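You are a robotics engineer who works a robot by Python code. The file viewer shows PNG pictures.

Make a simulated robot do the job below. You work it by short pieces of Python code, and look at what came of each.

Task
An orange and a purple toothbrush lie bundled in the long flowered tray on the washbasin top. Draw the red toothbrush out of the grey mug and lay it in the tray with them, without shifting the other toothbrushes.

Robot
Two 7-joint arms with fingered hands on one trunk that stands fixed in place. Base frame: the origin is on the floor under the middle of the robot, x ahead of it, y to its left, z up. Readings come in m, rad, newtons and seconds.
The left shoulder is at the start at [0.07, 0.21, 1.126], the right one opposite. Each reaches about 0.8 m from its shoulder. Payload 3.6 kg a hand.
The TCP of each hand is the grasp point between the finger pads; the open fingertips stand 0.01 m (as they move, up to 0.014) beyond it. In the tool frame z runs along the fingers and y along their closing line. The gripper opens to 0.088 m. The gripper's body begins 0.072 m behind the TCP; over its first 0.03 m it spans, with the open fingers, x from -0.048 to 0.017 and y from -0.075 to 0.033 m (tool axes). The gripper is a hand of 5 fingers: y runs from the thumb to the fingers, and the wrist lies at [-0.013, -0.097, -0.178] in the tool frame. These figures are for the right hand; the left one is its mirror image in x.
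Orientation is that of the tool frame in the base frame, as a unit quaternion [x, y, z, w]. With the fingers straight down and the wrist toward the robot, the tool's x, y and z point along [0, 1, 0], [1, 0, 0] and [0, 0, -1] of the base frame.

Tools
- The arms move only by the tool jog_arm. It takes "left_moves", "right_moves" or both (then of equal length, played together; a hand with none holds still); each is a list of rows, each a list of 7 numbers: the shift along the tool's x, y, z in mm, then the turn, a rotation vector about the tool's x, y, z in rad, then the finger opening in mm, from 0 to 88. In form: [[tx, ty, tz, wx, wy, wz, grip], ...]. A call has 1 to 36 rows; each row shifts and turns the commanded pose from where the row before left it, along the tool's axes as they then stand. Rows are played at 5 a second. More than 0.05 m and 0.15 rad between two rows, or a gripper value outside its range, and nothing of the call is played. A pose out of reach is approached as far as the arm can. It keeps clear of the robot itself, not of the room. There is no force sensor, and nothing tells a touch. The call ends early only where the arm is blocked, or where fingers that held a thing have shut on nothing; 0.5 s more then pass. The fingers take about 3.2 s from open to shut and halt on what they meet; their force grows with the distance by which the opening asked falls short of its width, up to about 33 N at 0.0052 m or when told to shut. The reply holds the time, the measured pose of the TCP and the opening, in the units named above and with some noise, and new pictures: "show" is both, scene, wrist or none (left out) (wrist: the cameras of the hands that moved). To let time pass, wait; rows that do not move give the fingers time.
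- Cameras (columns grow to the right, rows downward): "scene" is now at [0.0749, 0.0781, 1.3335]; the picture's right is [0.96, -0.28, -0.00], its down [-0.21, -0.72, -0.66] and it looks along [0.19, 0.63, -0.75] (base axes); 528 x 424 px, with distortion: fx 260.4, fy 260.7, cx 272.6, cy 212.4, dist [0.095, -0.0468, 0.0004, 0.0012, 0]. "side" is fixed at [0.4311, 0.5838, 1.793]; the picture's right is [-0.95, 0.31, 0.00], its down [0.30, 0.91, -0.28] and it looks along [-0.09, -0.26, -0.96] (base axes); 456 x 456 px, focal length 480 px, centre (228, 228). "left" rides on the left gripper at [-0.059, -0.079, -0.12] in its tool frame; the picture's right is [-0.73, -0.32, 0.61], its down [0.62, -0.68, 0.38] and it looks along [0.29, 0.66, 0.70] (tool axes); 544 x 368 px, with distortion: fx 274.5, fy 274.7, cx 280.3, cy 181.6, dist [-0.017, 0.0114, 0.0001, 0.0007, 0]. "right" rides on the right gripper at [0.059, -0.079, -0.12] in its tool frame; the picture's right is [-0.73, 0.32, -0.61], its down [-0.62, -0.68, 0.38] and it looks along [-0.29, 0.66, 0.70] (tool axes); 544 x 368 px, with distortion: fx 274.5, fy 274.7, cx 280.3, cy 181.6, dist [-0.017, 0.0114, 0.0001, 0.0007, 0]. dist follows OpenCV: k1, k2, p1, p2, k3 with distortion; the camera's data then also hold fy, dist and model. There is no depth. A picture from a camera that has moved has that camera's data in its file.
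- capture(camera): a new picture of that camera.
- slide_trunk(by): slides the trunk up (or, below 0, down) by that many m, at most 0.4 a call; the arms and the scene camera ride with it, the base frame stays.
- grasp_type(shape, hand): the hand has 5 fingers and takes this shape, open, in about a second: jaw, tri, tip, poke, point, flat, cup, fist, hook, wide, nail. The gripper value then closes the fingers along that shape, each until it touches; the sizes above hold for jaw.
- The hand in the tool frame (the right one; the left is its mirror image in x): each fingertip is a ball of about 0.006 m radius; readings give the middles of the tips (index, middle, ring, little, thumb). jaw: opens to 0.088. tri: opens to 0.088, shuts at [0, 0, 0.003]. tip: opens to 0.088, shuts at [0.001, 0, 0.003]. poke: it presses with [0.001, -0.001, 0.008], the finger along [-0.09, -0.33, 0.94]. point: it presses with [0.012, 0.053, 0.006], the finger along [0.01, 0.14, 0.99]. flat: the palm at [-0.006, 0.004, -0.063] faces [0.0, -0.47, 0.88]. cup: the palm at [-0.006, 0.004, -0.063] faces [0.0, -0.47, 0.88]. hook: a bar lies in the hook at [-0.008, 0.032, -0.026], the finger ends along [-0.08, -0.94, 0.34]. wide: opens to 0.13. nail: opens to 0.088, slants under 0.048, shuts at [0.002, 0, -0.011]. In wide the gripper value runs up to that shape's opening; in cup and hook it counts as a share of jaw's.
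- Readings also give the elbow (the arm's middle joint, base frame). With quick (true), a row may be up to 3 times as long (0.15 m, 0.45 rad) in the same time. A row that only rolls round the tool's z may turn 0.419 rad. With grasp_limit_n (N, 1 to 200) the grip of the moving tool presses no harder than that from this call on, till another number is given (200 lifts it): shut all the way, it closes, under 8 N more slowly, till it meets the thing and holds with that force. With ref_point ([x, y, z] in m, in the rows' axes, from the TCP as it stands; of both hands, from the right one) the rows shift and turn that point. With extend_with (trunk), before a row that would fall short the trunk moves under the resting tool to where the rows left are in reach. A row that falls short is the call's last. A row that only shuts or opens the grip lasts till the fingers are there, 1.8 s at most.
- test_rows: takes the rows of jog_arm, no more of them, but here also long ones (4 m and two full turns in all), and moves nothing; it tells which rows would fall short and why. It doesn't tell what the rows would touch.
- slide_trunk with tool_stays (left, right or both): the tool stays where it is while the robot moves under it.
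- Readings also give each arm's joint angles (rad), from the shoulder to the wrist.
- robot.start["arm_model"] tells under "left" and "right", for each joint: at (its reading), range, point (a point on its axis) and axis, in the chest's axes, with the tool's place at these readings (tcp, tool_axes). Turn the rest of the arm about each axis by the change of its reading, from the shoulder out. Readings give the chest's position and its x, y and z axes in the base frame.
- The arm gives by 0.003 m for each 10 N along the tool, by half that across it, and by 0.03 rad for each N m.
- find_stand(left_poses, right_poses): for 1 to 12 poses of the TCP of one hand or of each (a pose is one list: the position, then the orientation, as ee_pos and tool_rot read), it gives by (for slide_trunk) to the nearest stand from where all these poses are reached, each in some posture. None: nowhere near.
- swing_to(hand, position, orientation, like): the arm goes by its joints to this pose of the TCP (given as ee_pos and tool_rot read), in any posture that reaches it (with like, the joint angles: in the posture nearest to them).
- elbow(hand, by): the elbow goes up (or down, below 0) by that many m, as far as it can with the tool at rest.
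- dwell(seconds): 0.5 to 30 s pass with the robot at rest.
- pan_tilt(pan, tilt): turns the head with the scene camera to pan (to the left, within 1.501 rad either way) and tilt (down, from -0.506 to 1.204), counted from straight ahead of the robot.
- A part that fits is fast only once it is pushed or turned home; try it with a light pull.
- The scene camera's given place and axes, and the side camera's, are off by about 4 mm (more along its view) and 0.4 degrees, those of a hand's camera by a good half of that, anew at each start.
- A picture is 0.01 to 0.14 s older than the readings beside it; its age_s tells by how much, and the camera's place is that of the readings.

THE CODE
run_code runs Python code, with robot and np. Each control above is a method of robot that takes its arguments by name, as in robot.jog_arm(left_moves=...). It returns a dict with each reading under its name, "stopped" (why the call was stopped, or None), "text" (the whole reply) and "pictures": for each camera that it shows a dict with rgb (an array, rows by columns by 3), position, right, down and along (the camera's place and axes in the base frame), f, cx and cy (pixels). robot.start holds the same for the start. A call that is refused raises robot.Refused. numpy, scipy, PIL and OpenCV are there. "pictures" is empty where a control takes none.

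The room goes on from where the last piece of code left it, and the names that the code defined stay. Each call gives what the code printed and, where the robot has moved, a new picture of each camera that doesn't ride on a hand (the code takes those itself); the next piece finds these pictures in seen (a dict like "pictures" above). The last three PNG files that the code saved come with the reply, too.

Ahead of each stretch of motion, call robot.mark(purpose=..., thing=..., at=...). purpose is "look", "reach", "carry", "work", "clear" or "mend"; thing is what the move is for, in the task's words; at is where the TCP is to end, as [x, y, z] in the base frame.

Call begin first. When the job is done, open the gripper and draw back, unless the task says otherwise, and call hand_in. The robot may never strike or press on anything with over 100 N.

Request:
begin()

```text
The code runs in /workdir/runs/start0.
t: 0.0
left_ee_pos: [0.3375, 0.4578, 1.1082]
left_tool_rot: [0.707, 0.707, -0.001, 0.001]
left_opening: 0.088
left_shape: jaw
left_fingertips: [[-0.0049, 0.0488, 0.0025], [0.0094, 0.0502, 0.0026], [0.0234, 0.0504, -0.0002], [0.0348, 0.0477, -0.0166], [-0.0001, -0.0493, 0.0012]]
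left_joint angles: [0.99, 2.164, -0.689, 2.1, 1.96, -1.08, 0.126]
left_elbow: [-0.0476, 0.4736, 1.2321]
right_ee_pos: [0.5665, 0.0395, 1.093]
right_tool_rot: [0.707, 0.707, 0.0, -0.001]
right_opening: 0.0877
right_shape: jaw
right_fingertips: [[0.0049, 0.0492, 0.0019], [-0.0086, 0.0496, 0.0023], [-0.0231, 0.0502, 0.0002], [-0.0354, 0.0476, -0.0164], [0.0006, -0.0503, 0.0011]]
right_joint angles: [2.053, 0.192, -1.747, 1.461, -1.714, 1.347, -1.84]
right_elbow: [0.3457, -0.2427, 1.2641]
trunk travel left (down, up): [-0.662, 0.278]
chest position: [0.0015, 0.0004, 1.126]
chest axes: [[1.0, 0.0002, -0.0019], [-0.0002, 1.0, -0.0016], [0.0019, 0.0016, 1.0]]
head pan, tilt: [1.283, 0.848]
at 0 s; pictures: scene, side
```

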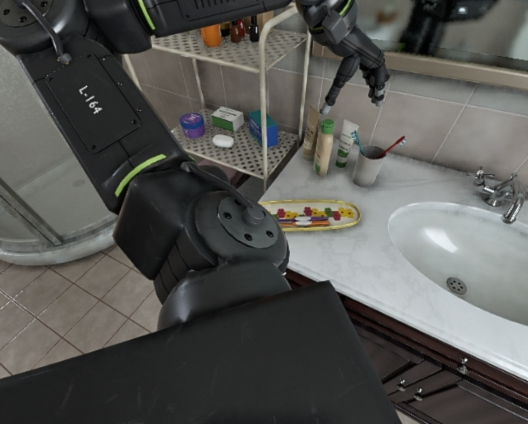

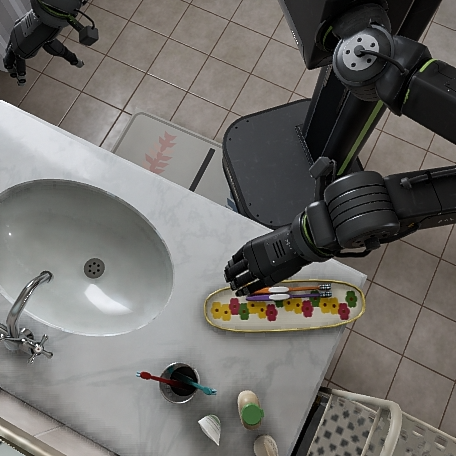

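```python
import numpy as np, cv2, json
from PIL import Image
print(robot.start.keys())
print(robot.start['arm_model'])
P={}
for c in ['scene','side','left','right']:
    r=robot.capture(camera=c)
    P[c]=r['pictures'][c]
    print(c,{k:v for k,v in P[c].items() if k!='rgb'})
def crop(p,x0,y0,x1,y1,s,name):
    im=Image.fromarray(p['rgb'] if isinstance(p,dict) else p).crop((x0,y0,x1,y1)).resize(((x1-x0)*s,(y1-y0)*s),Image.BICUBIC); im.save(name)
crop(P['scene'],250,90,440,250,6,'a.png')
crop(P['side'],120,250,380,456,4,'b.png')
crop(P['left'],0,0,544,368,2,'c.png')
```

```text
dict_keys(['stopped', 'text', 't', 'left_ee_pos', 'left_tool_rot', 'left_opening', 'left_shape', 'left_fingertips', 'left_joint angles', 'left_elbow', 'right_ee_pos', 'right_tool_rot', 'right_opening', 'right_shape', 'right_fingertips', 'right_joint angles', 'right_elbow', 'trunk travel left (down, up)', 'chest position', 'chest axes', 'head pan, tilt', 'pictures', 'arm_model'])
{'left': {'at': [0.9896, 2.16491, -0.68871, 2.10015, 1.96088, -1.08088, 0.12601], 'range': [[-1.15192, 2.96706], [-0.40143, 2.56563], [-2.56563, 2.56563], [0.03491, 2.51327], [-2.86234, 2.86234], [-1.41372, 1.41372], [-3.00197, 3.00197]], 'point': [[0.0679, 0.1405, 0.0005], [0.0679, 0.2084, 0.0006], [0.0248, 0.2847, 0.0289], [-0.0507, 0.4728, 0.1055], [0.0418, 0.4885, 0.1328], [0.2362, 0.4663, 0.1633], [0.2694, 0.4664, 0.1194]], 'axis': [[0.0, -1.0, -0.0016], [0.5475, -0.0014, 0.8368], [0.4684, -0.8281, -0.3078], [0.1874, 0.4336, -0.8814], [-0.9818, 0.1116, -0.1538], [-0.1006, -0.9919, -0.078], [-0.6042, -0.0014, 0.7968]], 'slides': [False, False, False, False, False, False, False], 'tcp': [0.3336, 0.4541, -0.0143], 'tool_axes': [[0.0004, 1.0, 0.002], [1.0, -0.0004, 0.003], [0.003, 0.002, -1.0]]}, 'right': {'at': [2.05233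, 0.19129, -1.74742, 1.46119, -1.71322, 1.3467, -1.83993], 'range': [[-1.15192, 2.96706], [-0.40143, 2.56563], [-2.56563, 2.56563], [0.03491, 2.51327], [-2.86234, 2.86234], [-1.41372, 1.41372], [-3.00197, 3.00197]], 'point': [[0.0679, -0.1442, 0.0], [0.0679, -0.2121, -0.0001], [0.1479, -0.2297, 0.0419], [0.3418, -0.2425, 0.1378], [0.3979, -0.1635, 0.1497], [0.4655, 0.0226, 0.1464], [0.4987, 0.0227, 0.1026]], 'axis': [[0.0, -1.0, -0.0016], [0.4648, 0.0015, -0.8854], [0.8693, -0.1908, 0.456], [-0.4279, 0.1711, 0.8875], [0.341, 0.9399, -0.0168], [-0.7678, 0.2682, -0.5819], [0.6046, 0.0028, -0.7965]], 'slides': [False, False, False, False, False, False, False], 'tcp': [0.563, 0.0358, -0.0311], 'tool_axes': [[0.0002, 1.0, 0.0036], [1.0, -0.0002, 0.0035], [0.0035, 0.0036, -1.0]]}}
scene {'position': array([0.0749, 0.0781, 1.3335]), 'right': array([ 0.9589, -0.2837, -0.0013]), 'down': array([-0.2141, -0.7204, -0.6597]), 'along': array([ 0.1862,  0.6328, -0.7516]), 'f': 260.4, 'cx': 272.6, 'cy': 212.4, 'fy': 260.7, 'dist': array([ 0.095 , -0.0468,  0.0004,  0.0012,  0.    ]), 'model': 'radial', 'age_s': 0.091}
side {'position': array([0.4311, 0.5838, 1.793 ]), 'right': array([-0.9494,  0.314 ,  0.    ]), 'down': array([ 0.3019,  0.9128, -0.275 ]), 'along': array([-0.0864, -0.2611, -0.9614]), 'f': 480.2, 'cx': 228.0, 'cy': 228.0, 'age_s': 0.073}
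left {'position': array([0.2586, 0.3977, 1.2277]), 'right': array([-0.325 , -0.7263, -0.6058]), 'down': array([-0.6804,  0.6244, -0.3836]), 'along': array([ 0.6567,  0.2876, -0.6971]), 'f': 274.5, 'cx': 280.3, 'cy': 181.6, 'fy': 274.7, 'dist': array([-0.017 ,  0.0114,  0.0001,  0.0007,  0.    ]), 'model': 'radial', 'age_s': 0.09}
right {'position': array([0.4881, 0.0993, 1.2126]), 'right': array([ 0.3225, -0.7268,  0.6064]), 'down': array([-0.6809, -0.6232, -0.3849]), 'along': array([ 0.6576, -0.2887, -0.6958]), 'f': 274.5, 'cx': 280.3, 'cy': 181.6, 'fy': 274.7, 'dist': array([-0.017 ,  0.0114,  0.0001,  0.0007,  0.    ]), 'model': 'radial', 'age_s': 0.075}
at 0 s; pictures: a.png, b.png, c.png
```

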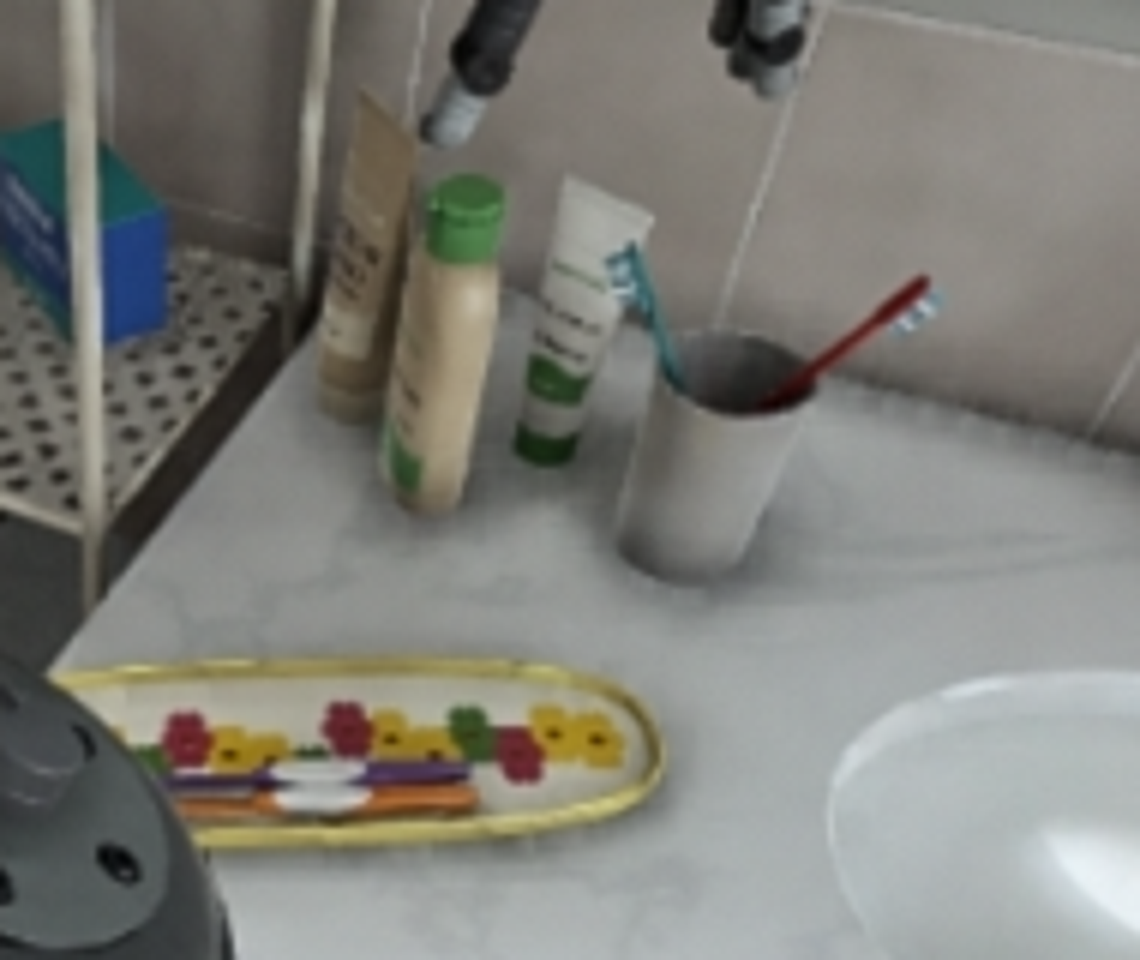

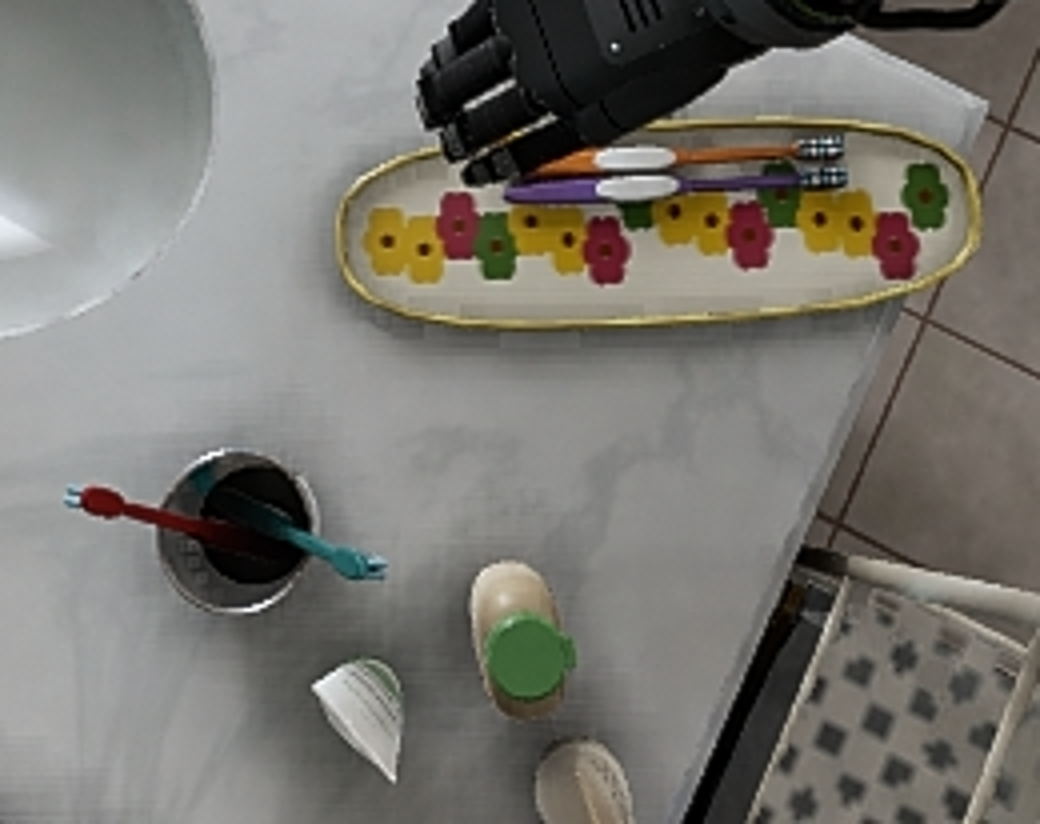

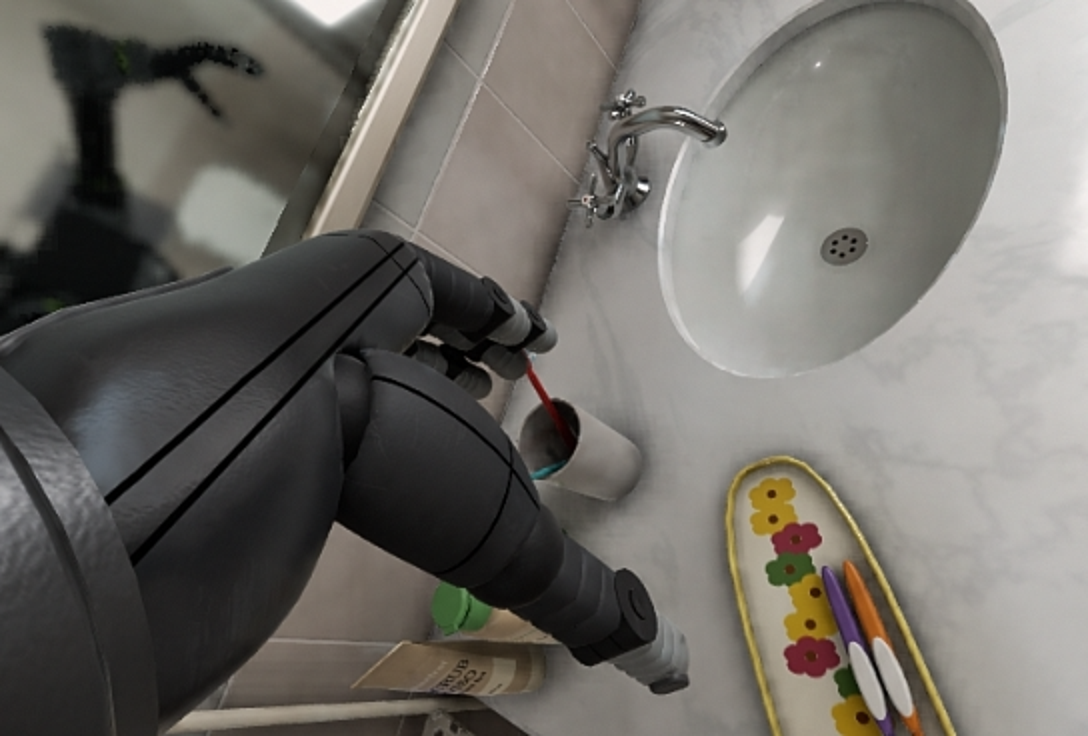

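```python
from scipy.spatial.transform import Rotation as Rot
def Kd(p):
    K=np.array([[p['f'],0,p['cx']],[0,p.get('fy',p['f']),p['cy']],[0,0,1.]]); return K,np.array(p.get('dist',np.zeros(5)),float)
def Rc(p):
    M=np.array([p['right'],p['down'],p['along']]).T
    u,s,v=np.linalg.svd(M); return u@v
def ray(p,uv):
    K,d=Kd(p); n=cv2.undistortPoints(np.array([[uv]],float),K,d)[0,0]
    v=Rc(p)@np.array([n[0],n[1],1]); return np.array(p['position']),v/np.linalg.norm(v)
def proj(p,X):
    K,d=Kd(p); X=np.atleast_2d(X); c=(X-p['position'])@Rc(p)
    return cv2.projectPoints(c,np.zeros(3),np.zeros(3),K,d)[0][:,0]
def tri(obs):
    A=np.zeros((3,3));b=np.zeros(3)
    rs=[ray(p,uv) for p,uv in obs]
    for o,v in rs:
        M=np.eye(3)-np.outer(v,v);A+=M;b+=M@o
    X=np.linalg.solve(A,b)
    return X,[round(np.linalg.norm(np.cross(X-o,v)),4) for o,v in rs]
def onz(p,uv,z):
    o,v=ray(p,uv); return o+v*(z-o[2])/v[2]
np.set_printoptions(precision=4,suppress=True)
sc=lambda x,y:(P['scene'],(250+(x+.5)/6-.5,90+(y+.5)/6-.5))
sd=lambda x,y:(P['side'],(120+(x+.5)/4-.5,250+(y+.5)/4-.5))
lf=lambda x,y:(P['left'],((x+.5)/2-.5,(y+.5)/2-.5))
print('flower1',tri([sc(598,739),sd(387,241),lf(772,494)]))
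print('flower2',tri([sc(553,733),sd(424,250),lf(772,519)]))
print('flower3',tri([sc(519,755),sd(459,226),lf(797,539)]))
print('flower red2',tri([sc(348,729),sd(607,251),lf(811,657)]))
print('purple end',tri([sc(470,771),sd(504,193),lf(826,567)]))
print('red tip',tri([sc(926,279),sd(82,499)]))
print('teal tip',tri([sc(634,244),sd(365,568)]))
print('green cap',tri([sc(468,195),sd(526,657),lf(449,609)]))
crop(P['scene'],345,120,415,195,14,'a.png')
crop(P['side'],130,352,225,412,12,'b.png')
crop(P['left'],240,160,330,260,10,'c.png')
```

```text
flower1 (array([0.4161, 0.4703, 0.7891]), [np.float64(0.0065), np.float64(0.0033), np.float64(0.0056)])
flower2 (array([0.3997, 0.4809, 0.7877]), [np.float64(0.0067), np.float64(0.0028), np.float64(0.0055)])
flower3 (array([0.3788, 0.4742, 0.7863]), [np.float64(0.006), np.float64(0.0027), np.float64(0.0055)])
flower red2 (array([0.31  , 0.5111, 0.7861]), [np.float64(0.0061), np.float64(0.0024), np.float64(0.005)])
purple end (array([0.351 , 0.4668, 0.7929]), [np.float64(0.0067), np.float64(0.0029), np.float64(0.0052)])
red tip (array([0.5721, 0.5547, 0.9469]), [np.float64(0.0055), np.float64(0.0055)])
teal tip (array([0.4678, 0.6174, 0.9471]), [np.float64(0.0044), np.float64(0.0044)])
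green cap (array([0.4148, 0.6706, 0.9484]), [np.float64(0.0076), np.float64(0.0046), np.float64(0.0035)])
at 0 s; pictures: a.png, b.png, c.png
```

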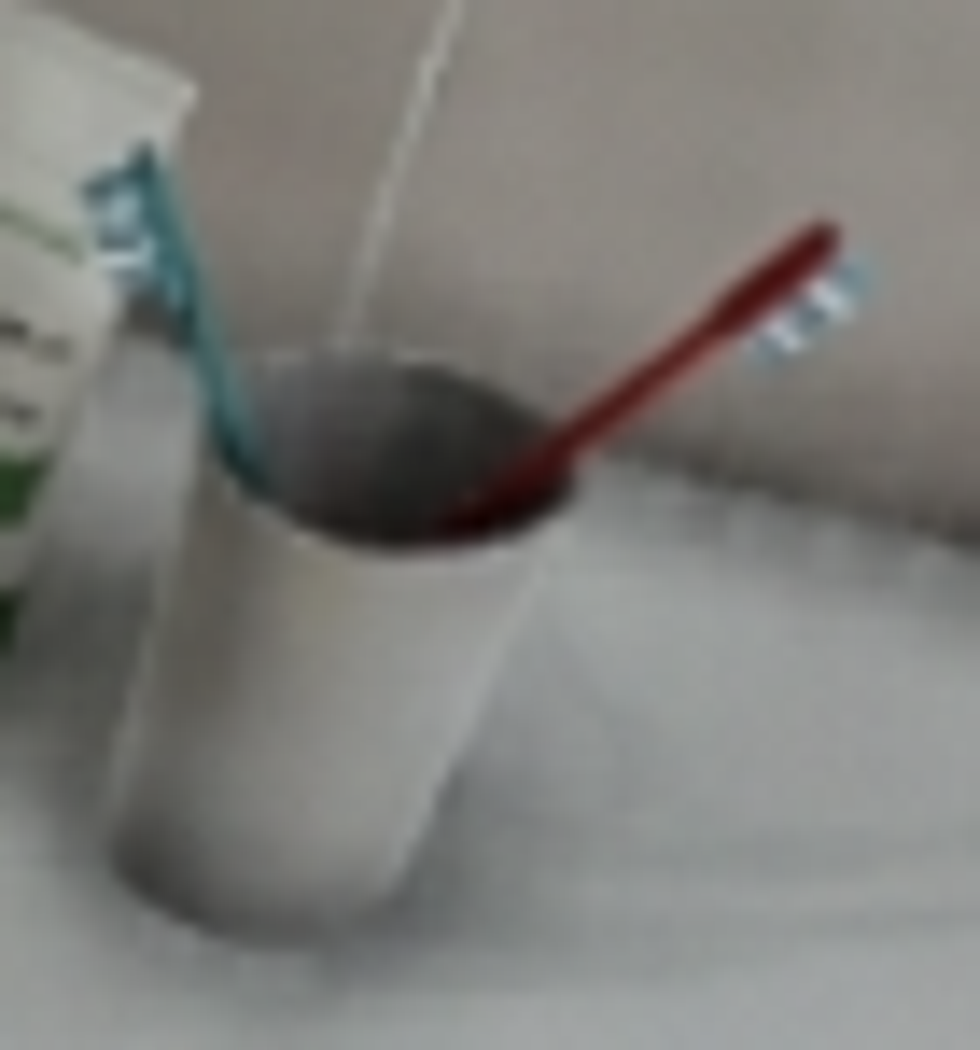

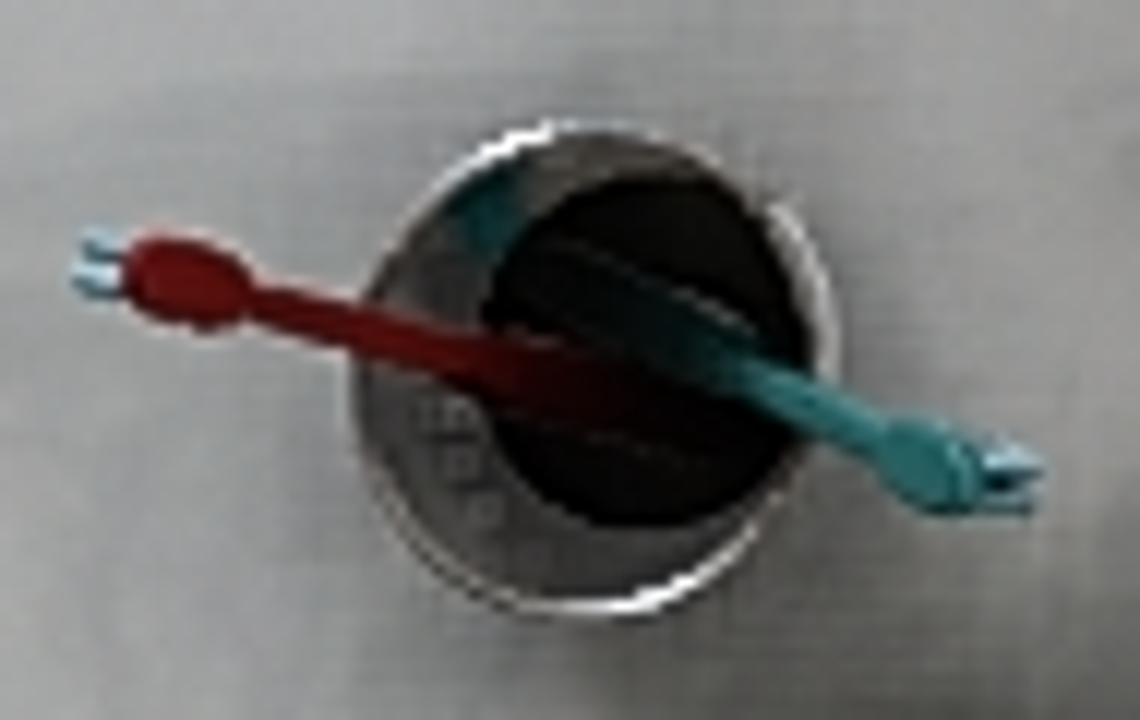

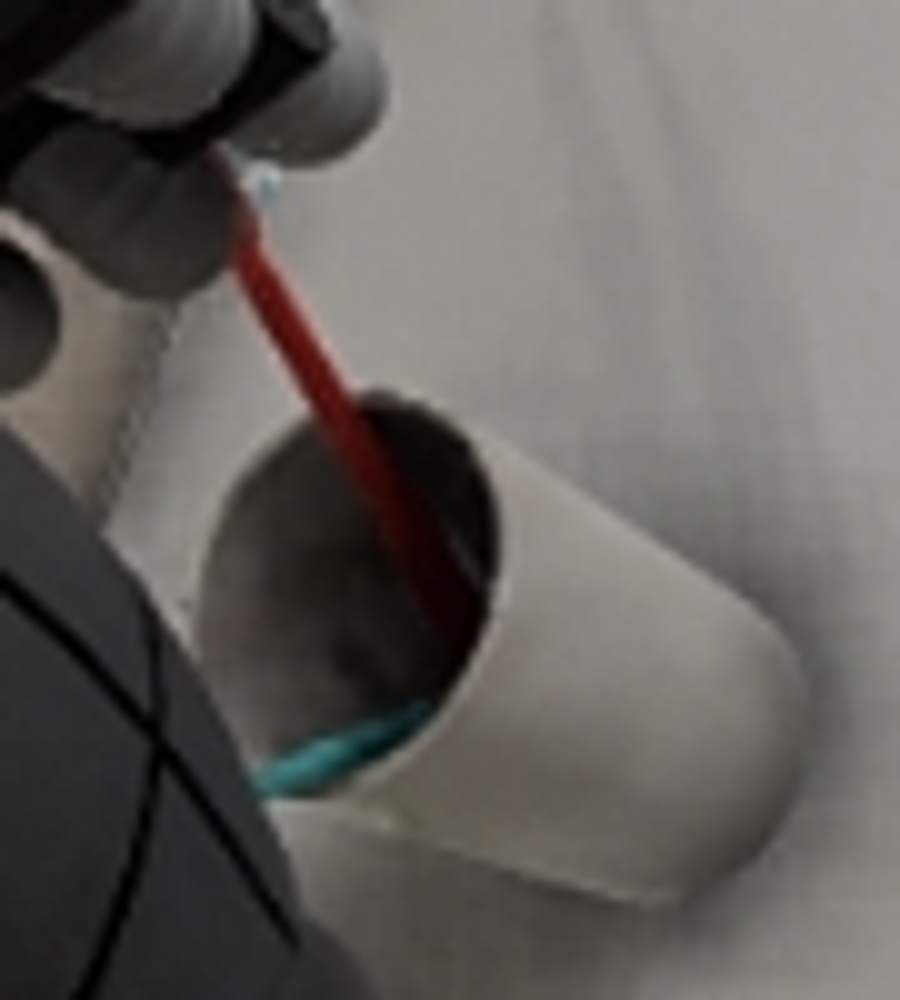

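```python
def avg(c,n=6):
    ps=[robot.capture(camera=c)['pictures'][c] for i in range(n)]
    p=dict(ps[0]); p['rgb']=np.mean([q['rgb'].astype(float) for q in ps],0).round().astype(np.uint8)
    for k in ['position','right','down','along']: p[k]=np.mean([q[k] for q in ps],0)
    return p
for c in P: P[c]=avg(c)
crop(P['scene'],150,0,528,424,3,'a.png')
crop(P['side'],0,0,456,456,3,'b.png')
crop(P['right'],0,0,544,368,2,'c.png')
```

```text
at 0 s; pictures: a.png, b.png, c.png
```

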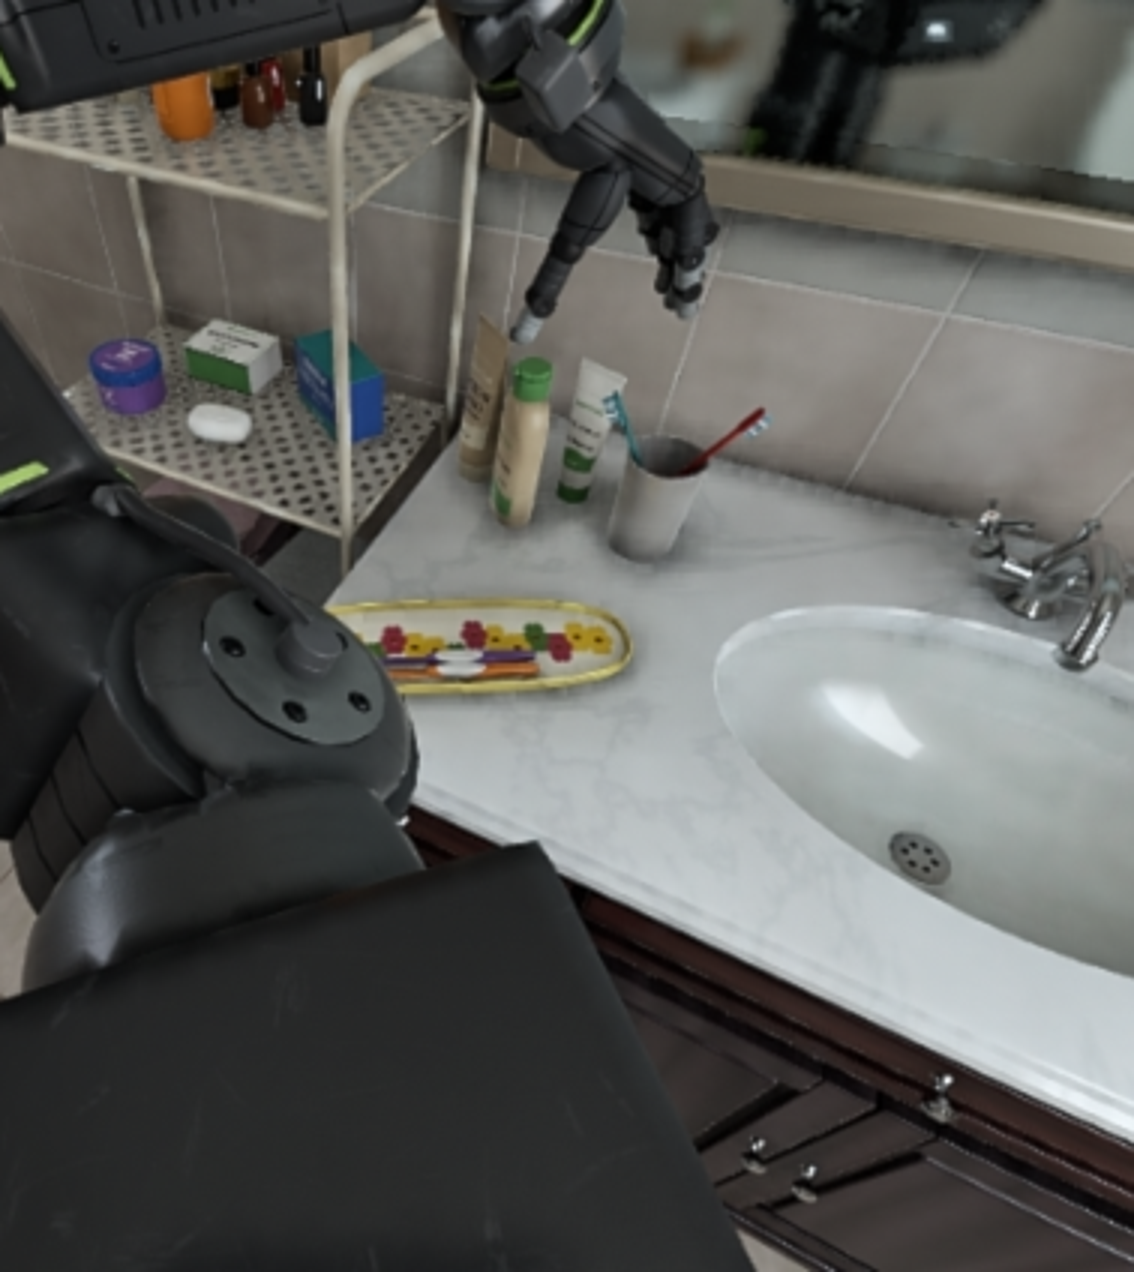

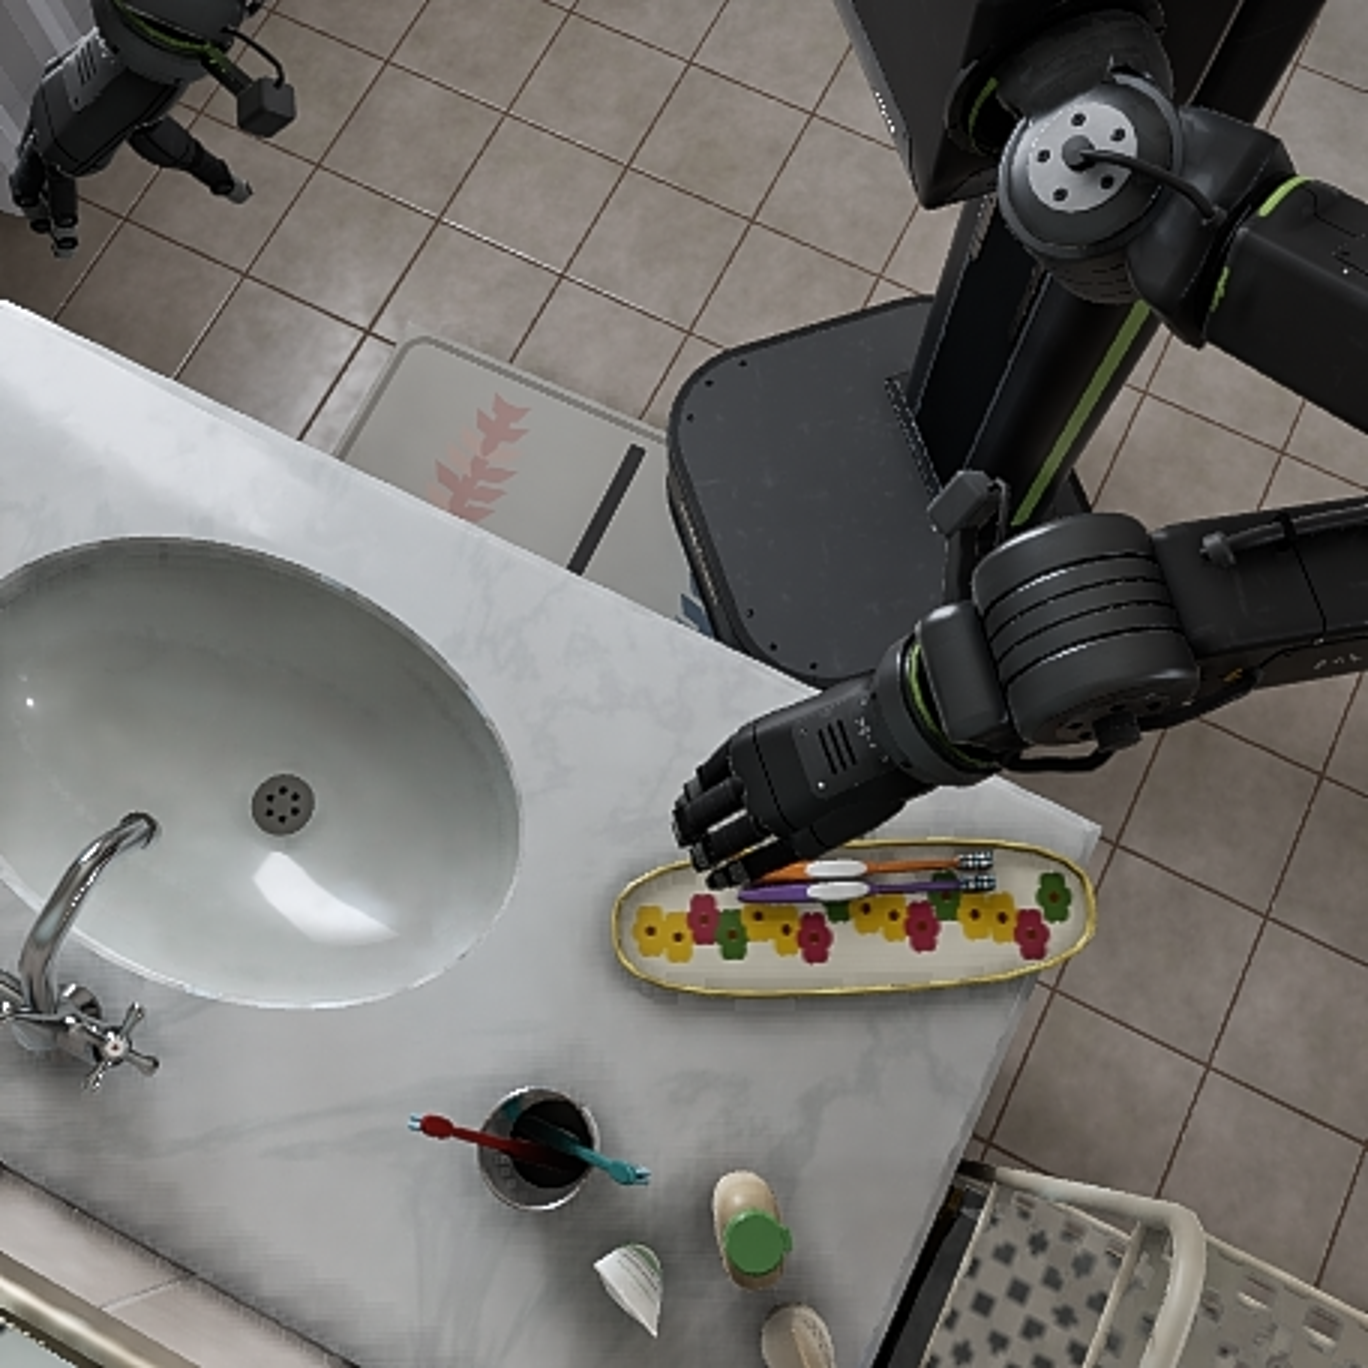

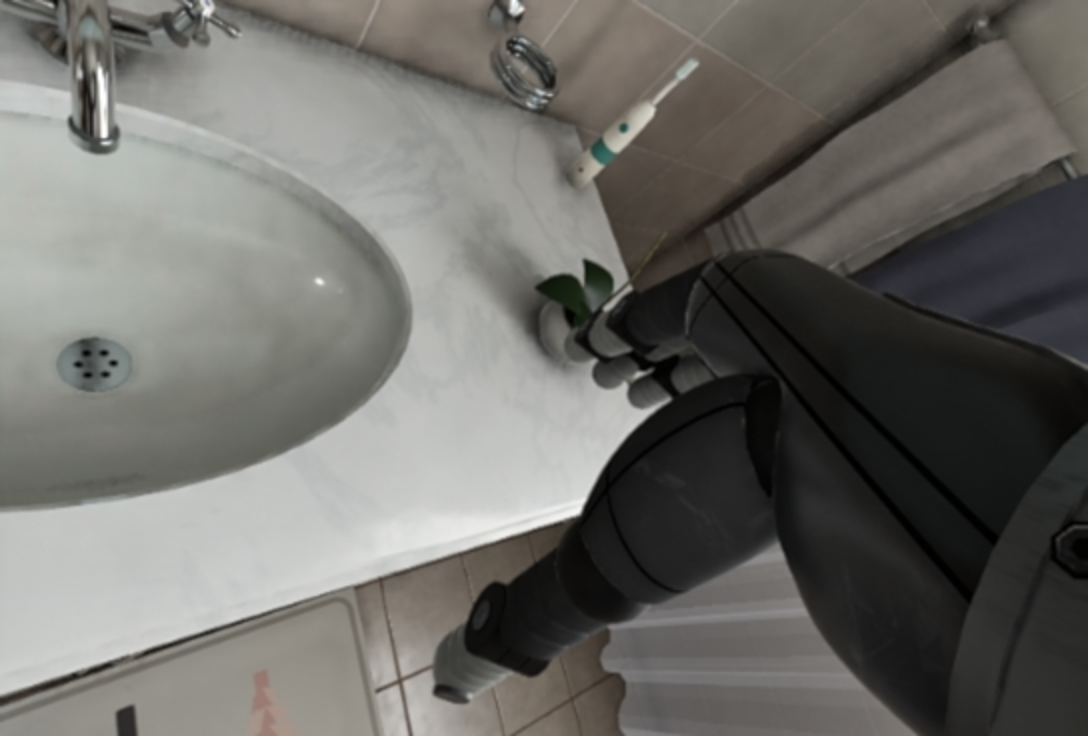

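```python
from PIL import ImageDraw
S=robot.start
def pose(r,h='left'): return np.array(r[h+'_ee_pos']),Rot.from_quat(r[h+'_tool_rot']).as_matrix()
def tips(r,h='left'):
    p,R=pose(r,h); return p+np.array(r[h+'_fingertips'])@R.T
def view(p,box,s,pts=(),rad=0.006,lines=(),grid=True):
    x0,y0,x1,y1=box
    im=Image.fromarray(p['rgb']).crop(box).resize(((x1-x0)*s,(y1-y0)*s),Image.BICUBIC)
    d=ImageDraw.Draw(im)
    f=lambda uv:((uv[0]+.5-x0)*s-.5,(uv[1]+.5-y0)*s-.5)
    for X in pts:
        u,v=f(proj(p,np.array(X,float))[0]); r=rad*p['f']/np.dot(np.array(X)-p['position'],p['along'])*s
        d.ellipse([u-r,v-r,u+r,v+r],outline=(0,255,0))
    for L in lines:
        d.line([f(q) for q in proj(p,np.array(L,float))],fill=(255,255,0))
    return im
def gam(p,g=0.6):
    q=dict(p); q['rgb']=(255*(p['rgb']/255.)**g).astype(np.uint8); return q
def cat(ims,name):
    W=sum(i.width for i in ims);H=max(i.height for i in ims);o=Image.new('RGB',(W,H));x=0
    for i in ims:o.paste(i,(x,0));x+=i.width
    o.save(name)
cat([view(gam(P['scene']),(310,70,400,130),10,tips(S))],'a.png')
cat([view(gam(P['side']),(0,40,100,100),8,tips(S,'right')),view(gam(P['side']),(215,250,275,310),8,tips(S))],'b.png')
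cat([view(gam(P['left']),(200,130,370,368),4,tips(S)),view(gam(P['right']),(200,130,370,368),4,tips(S,'right'))],'c.png')
```

```text
at 0 s; pictures: a.png, b.png, c.png
```

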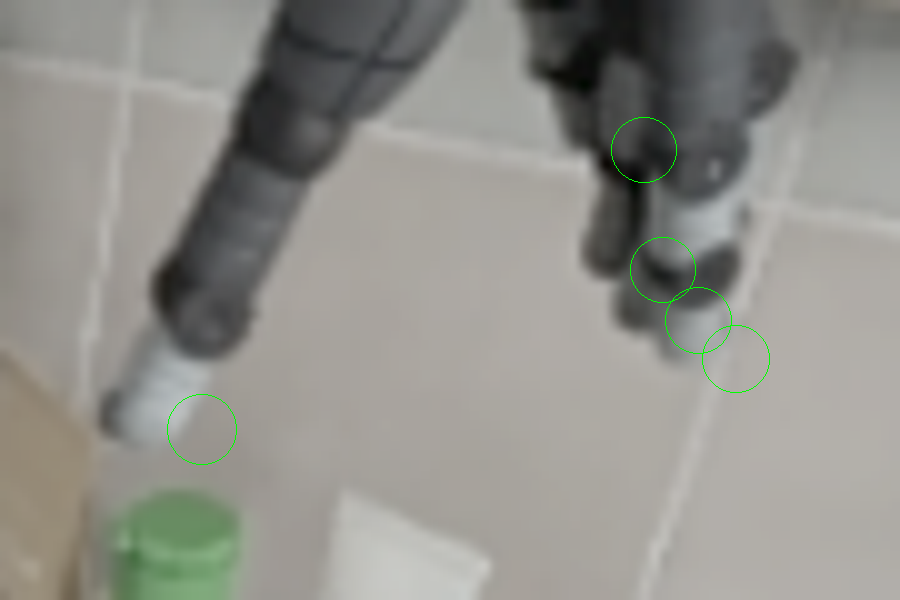

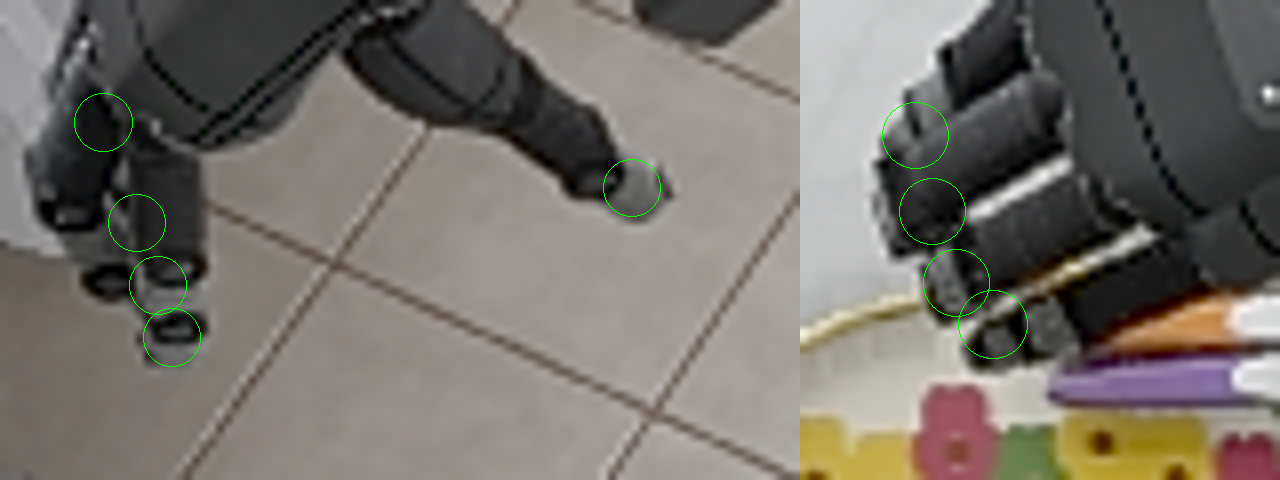

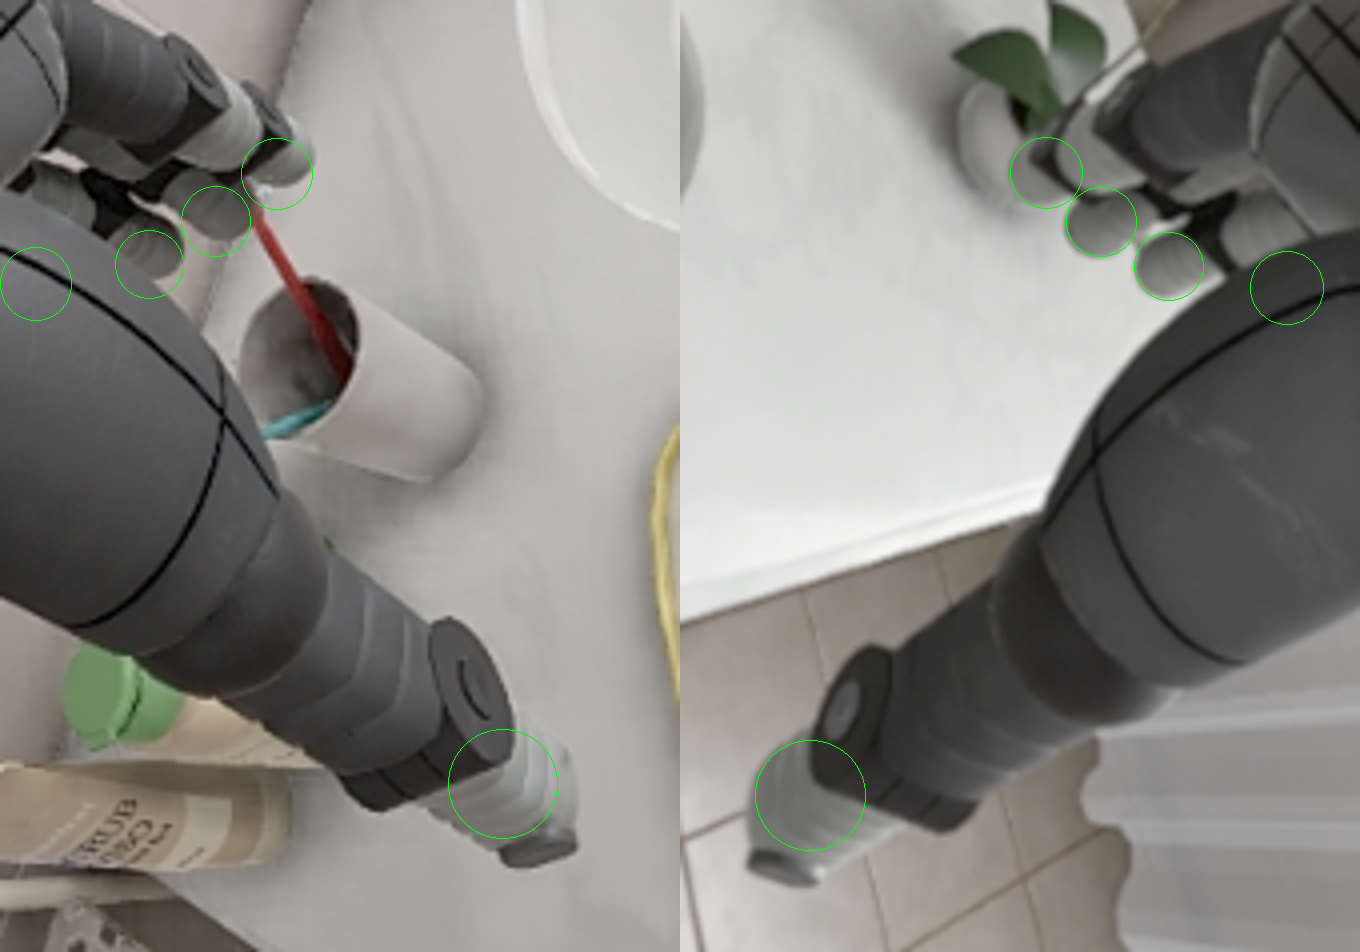

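```python
cat([view(gam(P['scene'],.8),(440,270,472,302),10),view(gam(P['side'],.8),(78,252,110,284),10),view(gam(P['left'],.8),(406,107,438,139),10),view(gam(P['right'],.8),(27,162,67,202),8)],'a.png')
a=view(P['scene'],(255,190,370,240),10);b=view(P['side'],(200,272,372,340),7)
o=Image.new('RGB',(1204,980));o.paste(a,(0,0));o.paste(b,(0,500));o.save('b.png')
view(P['left'],(350,220,490,368),7).save('c.png')
```

```text
at 0 s; pictures: a.png, b.png, c.png
```

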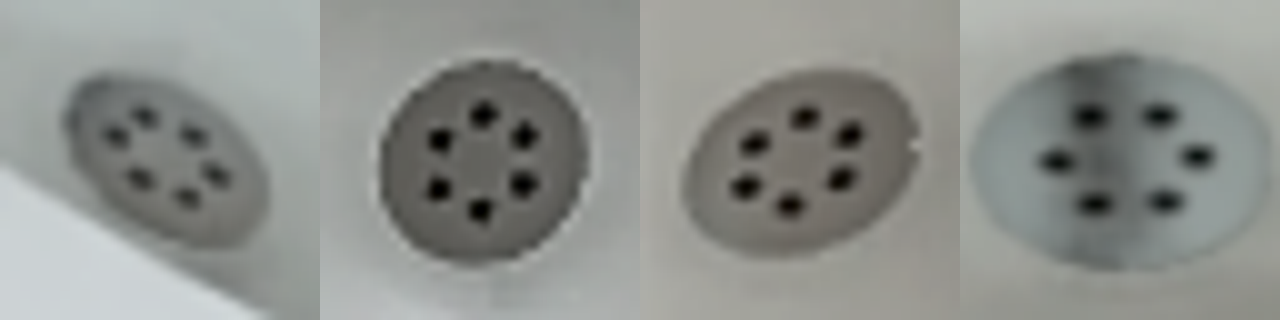

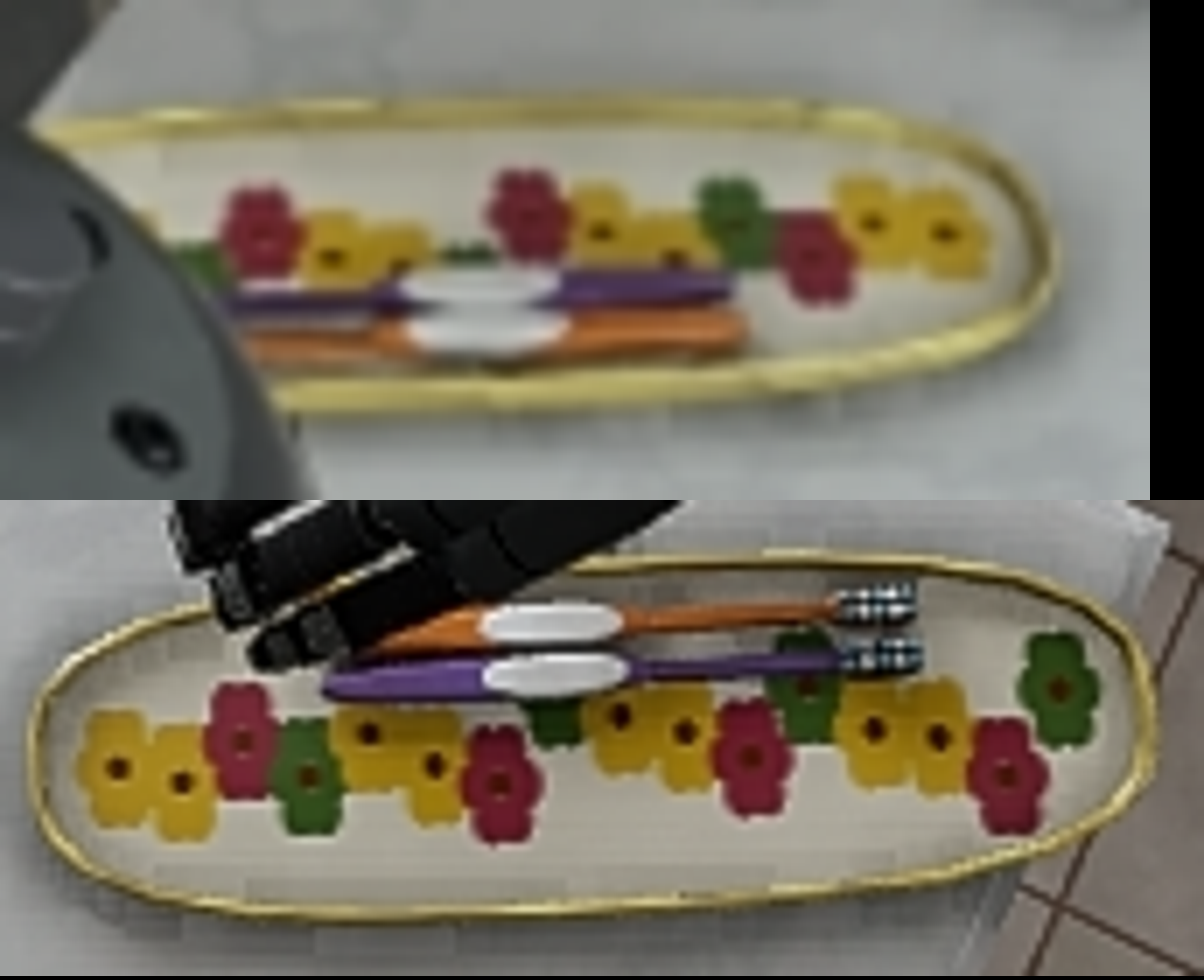

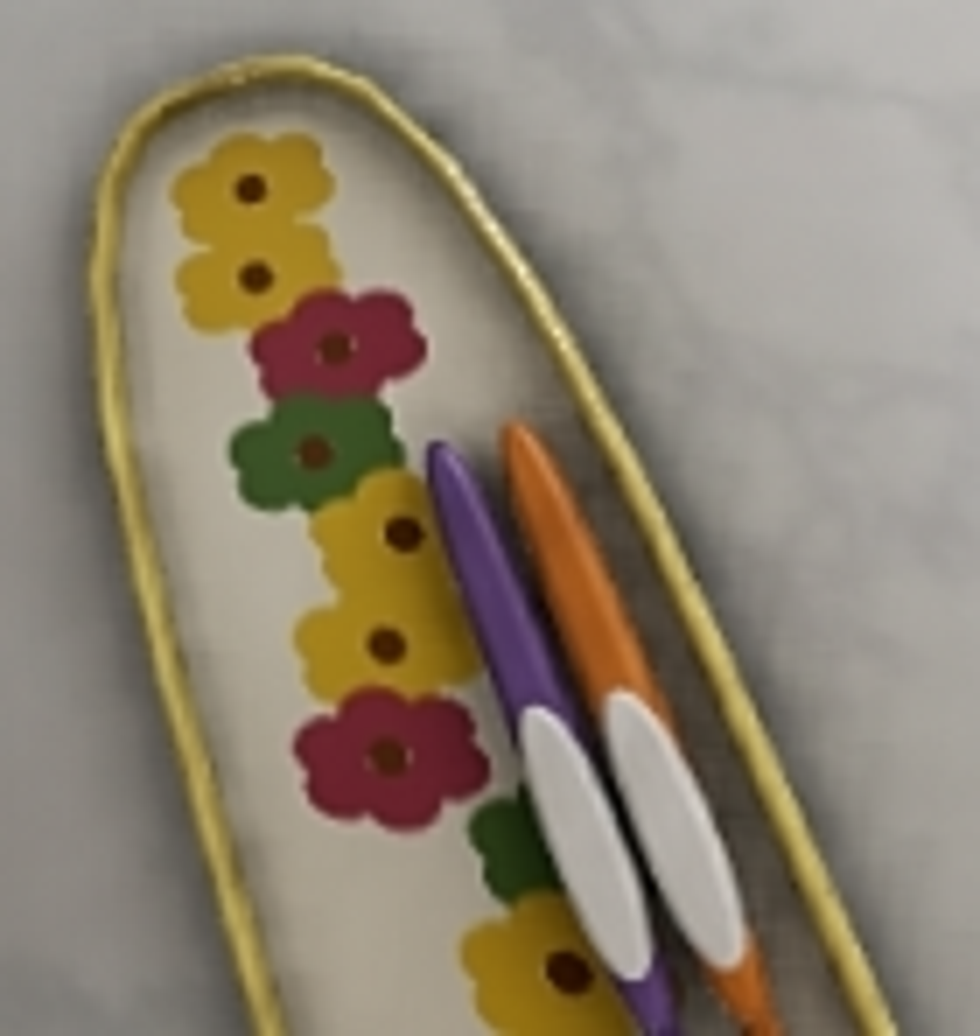

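```python
from scipy.optimize import least_squares
def U(x0,y0,s,ox=0,oy=0): return lambda x,y:(x0+(x-ox+.5)/s-.5,y0+(y-oy+.5)/s-.5)
a=U(255,190,10);b=U(200,272,7,0,500);c=U(350,220,7)
OBS={
'drain':dict(scene=U(440,270,10)(166,156),side=U(78,252,10,320)(482,162),left=U(406,107,10,640)(797,161),right=U(27,162,8,960)(1128,159)),
'f1':dict(scene=a(944,233),side=b(119,768),left=c(251,188)),
'f2':dict(scene=a(874,222),side=b(182,782),left=c(256,277)),
'f3':dict(scene=a(815,257),side=b(243,741),left=c(335,348)),
'f4':dict(scene=a(738,222),side=b(310,777),left=c(314,453)),
'f5':dict(scene=a(675,258),side=b(369,733),left=c(404,534)),
'f6':dict(scene=a(603,231),side=b(435,765),left=c(386,646)),
'f7':dict(scene=a(531,215),side=b(500,783),left=c(388,757)),
'f9':dict(side=b(621,715),left=c(569,972)),
'f10':dict(scene=a(333,257),side=b(685,732)),
'pend':dict(scene=a(733,285),side=b(322,687),left=c(437,443)),
'cap':dict(scene=sc(468,195)[1],side=sd(526,657)[1]),
'redtip':dict(scene=U(345,120,14)(828,228),side=U(130,352,12)(128,272)),
'tubeA':dict(scene=sc(654,217)[1],side=sd(313,686)[1]),
'tubeB':dict(scene=sc(568,176)[1],side=sd(394,783)[1]),
}
TL=tips(S);TR=tips(S,'right')
s_=U(310,70,10);d_=U(0,40,8);l_=U(200,130,4);r_=U(200,130,4,680)
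KN=[('scene',TL[4],s_(150,412),1),('scene',TL[0],s_(688,335),1),('scene',TL[1],s_(647,300),1),('scene',TL[2],s_(612,248),1),
('side',TR[4],d_(634,190),1),('side',TR[0],d_(170,340),1),('side',TL[0],U(215,250,8,800)(995,335),1.5),
('left',TL[0],l_(279,153),1),('left',TL[1],l_(213,204),1),('left',TL[2],l_(147,246),1),('left',TL[4],l_(512,775),3),
('right',TR[0],r_(1044,170),1),('right',TR[1],r_(1099,222),1),('right',TR[2],r_(1169,262),1)]
cams=['scene','side','left','right'];sig={'scene':(.004,.007),'side':(.004,.007),'left':(.0025,.0045),'right':(.0025,.0045)}
def corr(p,x):
    q=dict(p);R=Rc(p);q['position']=np.array(p['position'])+R@x[:3];R2=R@Rot.from_rotvec(x[3:]).as_matrix()
    q['right'],q['down'],q['along']=R2.T;return q
names=list(OBS)
X0=np.array([tri([(P[k],uv) for k,uv in OBS[n].items()])[0] for n in names])
def res(x):
    Q={k:corr(P[k],x[6*i:6*i+6]) for i,k in enumerate(cams)};X=x[24:].reshape(-1,3);r=[]
    for i,k in enumerate(cams):
        r+=list(x[6*i:6*i+3]/sig[k][0]/[1,1,1.5])+list(x[6*i+3:6*i+6]/sig[k][1])
    for n,Xn in zip(names,X):
        for k,uv in OBS[n].items(): r+=list((proj(Q[k],Xn)[0]-uv)/(0.25 if n[0] in 'fd' else 0.6))
    for k,Xn,uv,s in KN: r+=list((proj(Q[k],Xn)[0]-uv)/s)
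    zs=np.array([Xn[2] for n,Xn in zip(names,X) if n[0]=='f']); r+=list((zs-zs.mean())/0.001)
    return np.array(r)
o=least_squares(res,np.r_[np.zeros(24),X0.ravel()],x_scale=0.001)
CX={k:o.x[6*i:6*i+6] for i,k in enumerate(cams)};print(CX,o.cost,len(o.fun))
cov=np.linalg.inv(o.jac.T@o.jac);sd_=np.sqrt(np.diag(cov))[24:].reshape(-1,3)
LM=dict(zip(names,o.x[24:].reshape(-1,3)))
for n,s in zip(names,sd_):print(n,LM[n],s)
Q={k:corr(P[k],CX[k]) for k in cams}
cat([view(gam(P['scene'],.8),(345,120,415,195),14)],'a.png')
cat([view(gam(P['side'],.5),(130,352,225,412),12)],'b.png')
cat([view(gam(P['left'],.6),(240,160,330,260),10)],'c.png')
```

```text
{'scene': array([0.0045, 0.0026, 0.0053, 0.0025, 0.0104, 0.0042]), 'side': array([-0.0048, -0.0136,  0.012 , -0.0038,  0.0037, -0.0114]), 'left': array([-0.0004,  0.0023,  0.0025, -0.0007,  0.0029, -0.0157]), 'right': array([ 0.0006,  0.0001, -0.0024, -0.0018, -0.003 , -0.0023])} 115.09883411916469 141
drain [0.6651 0.2574 0.6393] [0.0023 0.0012 0.0041]
f1 [0.414  0.462  0.7994] [0.0012 0.0012 0.0026]
f2 [0.3978 0.4715 0.7993] [0.0012 0.0013 0.0026]
f3 [0.3774 0.4657 0.799 ] [0.0012 0.0013 0.0026]
f4 [0.3623 0.4812 0.7999] [0.0012 0.0013 0.0026]
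f5 [0.3417 0.4746 0.7997] [0.0011 0.0013 0.0026]
f6 [0.3267 0.4892 0.7999] [0.0011 0.0014 0.0026]
f7 [0.3107 0.4999 0.8001] [0.0011 0.0015 0.0027]
f9 [0.271  0.4918 0.8001] [0.0012 0.0015 0.0028]
f10 [0.2541 0.502  0.7995] [0.0012 0.0016 0.0027]
pend [0.3512 0.4587 0.8042] [0.0013 0.0014 0.0034]
cap [0.4132 0.6548 0.9575] [0.0015 0.0019 0.0026]
redtip [0.5682 0.5413 0.9535] [0.0018 0.0014 0.0025]
tubeA [0.5002 0.6403 0.9396] [0.0017 0.0018 0.0028]
tubeB [0.4796 0.6854 0.9394] [0.0017 0.002  0.0029]
at 0 s; pictures: a.png, b.png, c.png
```

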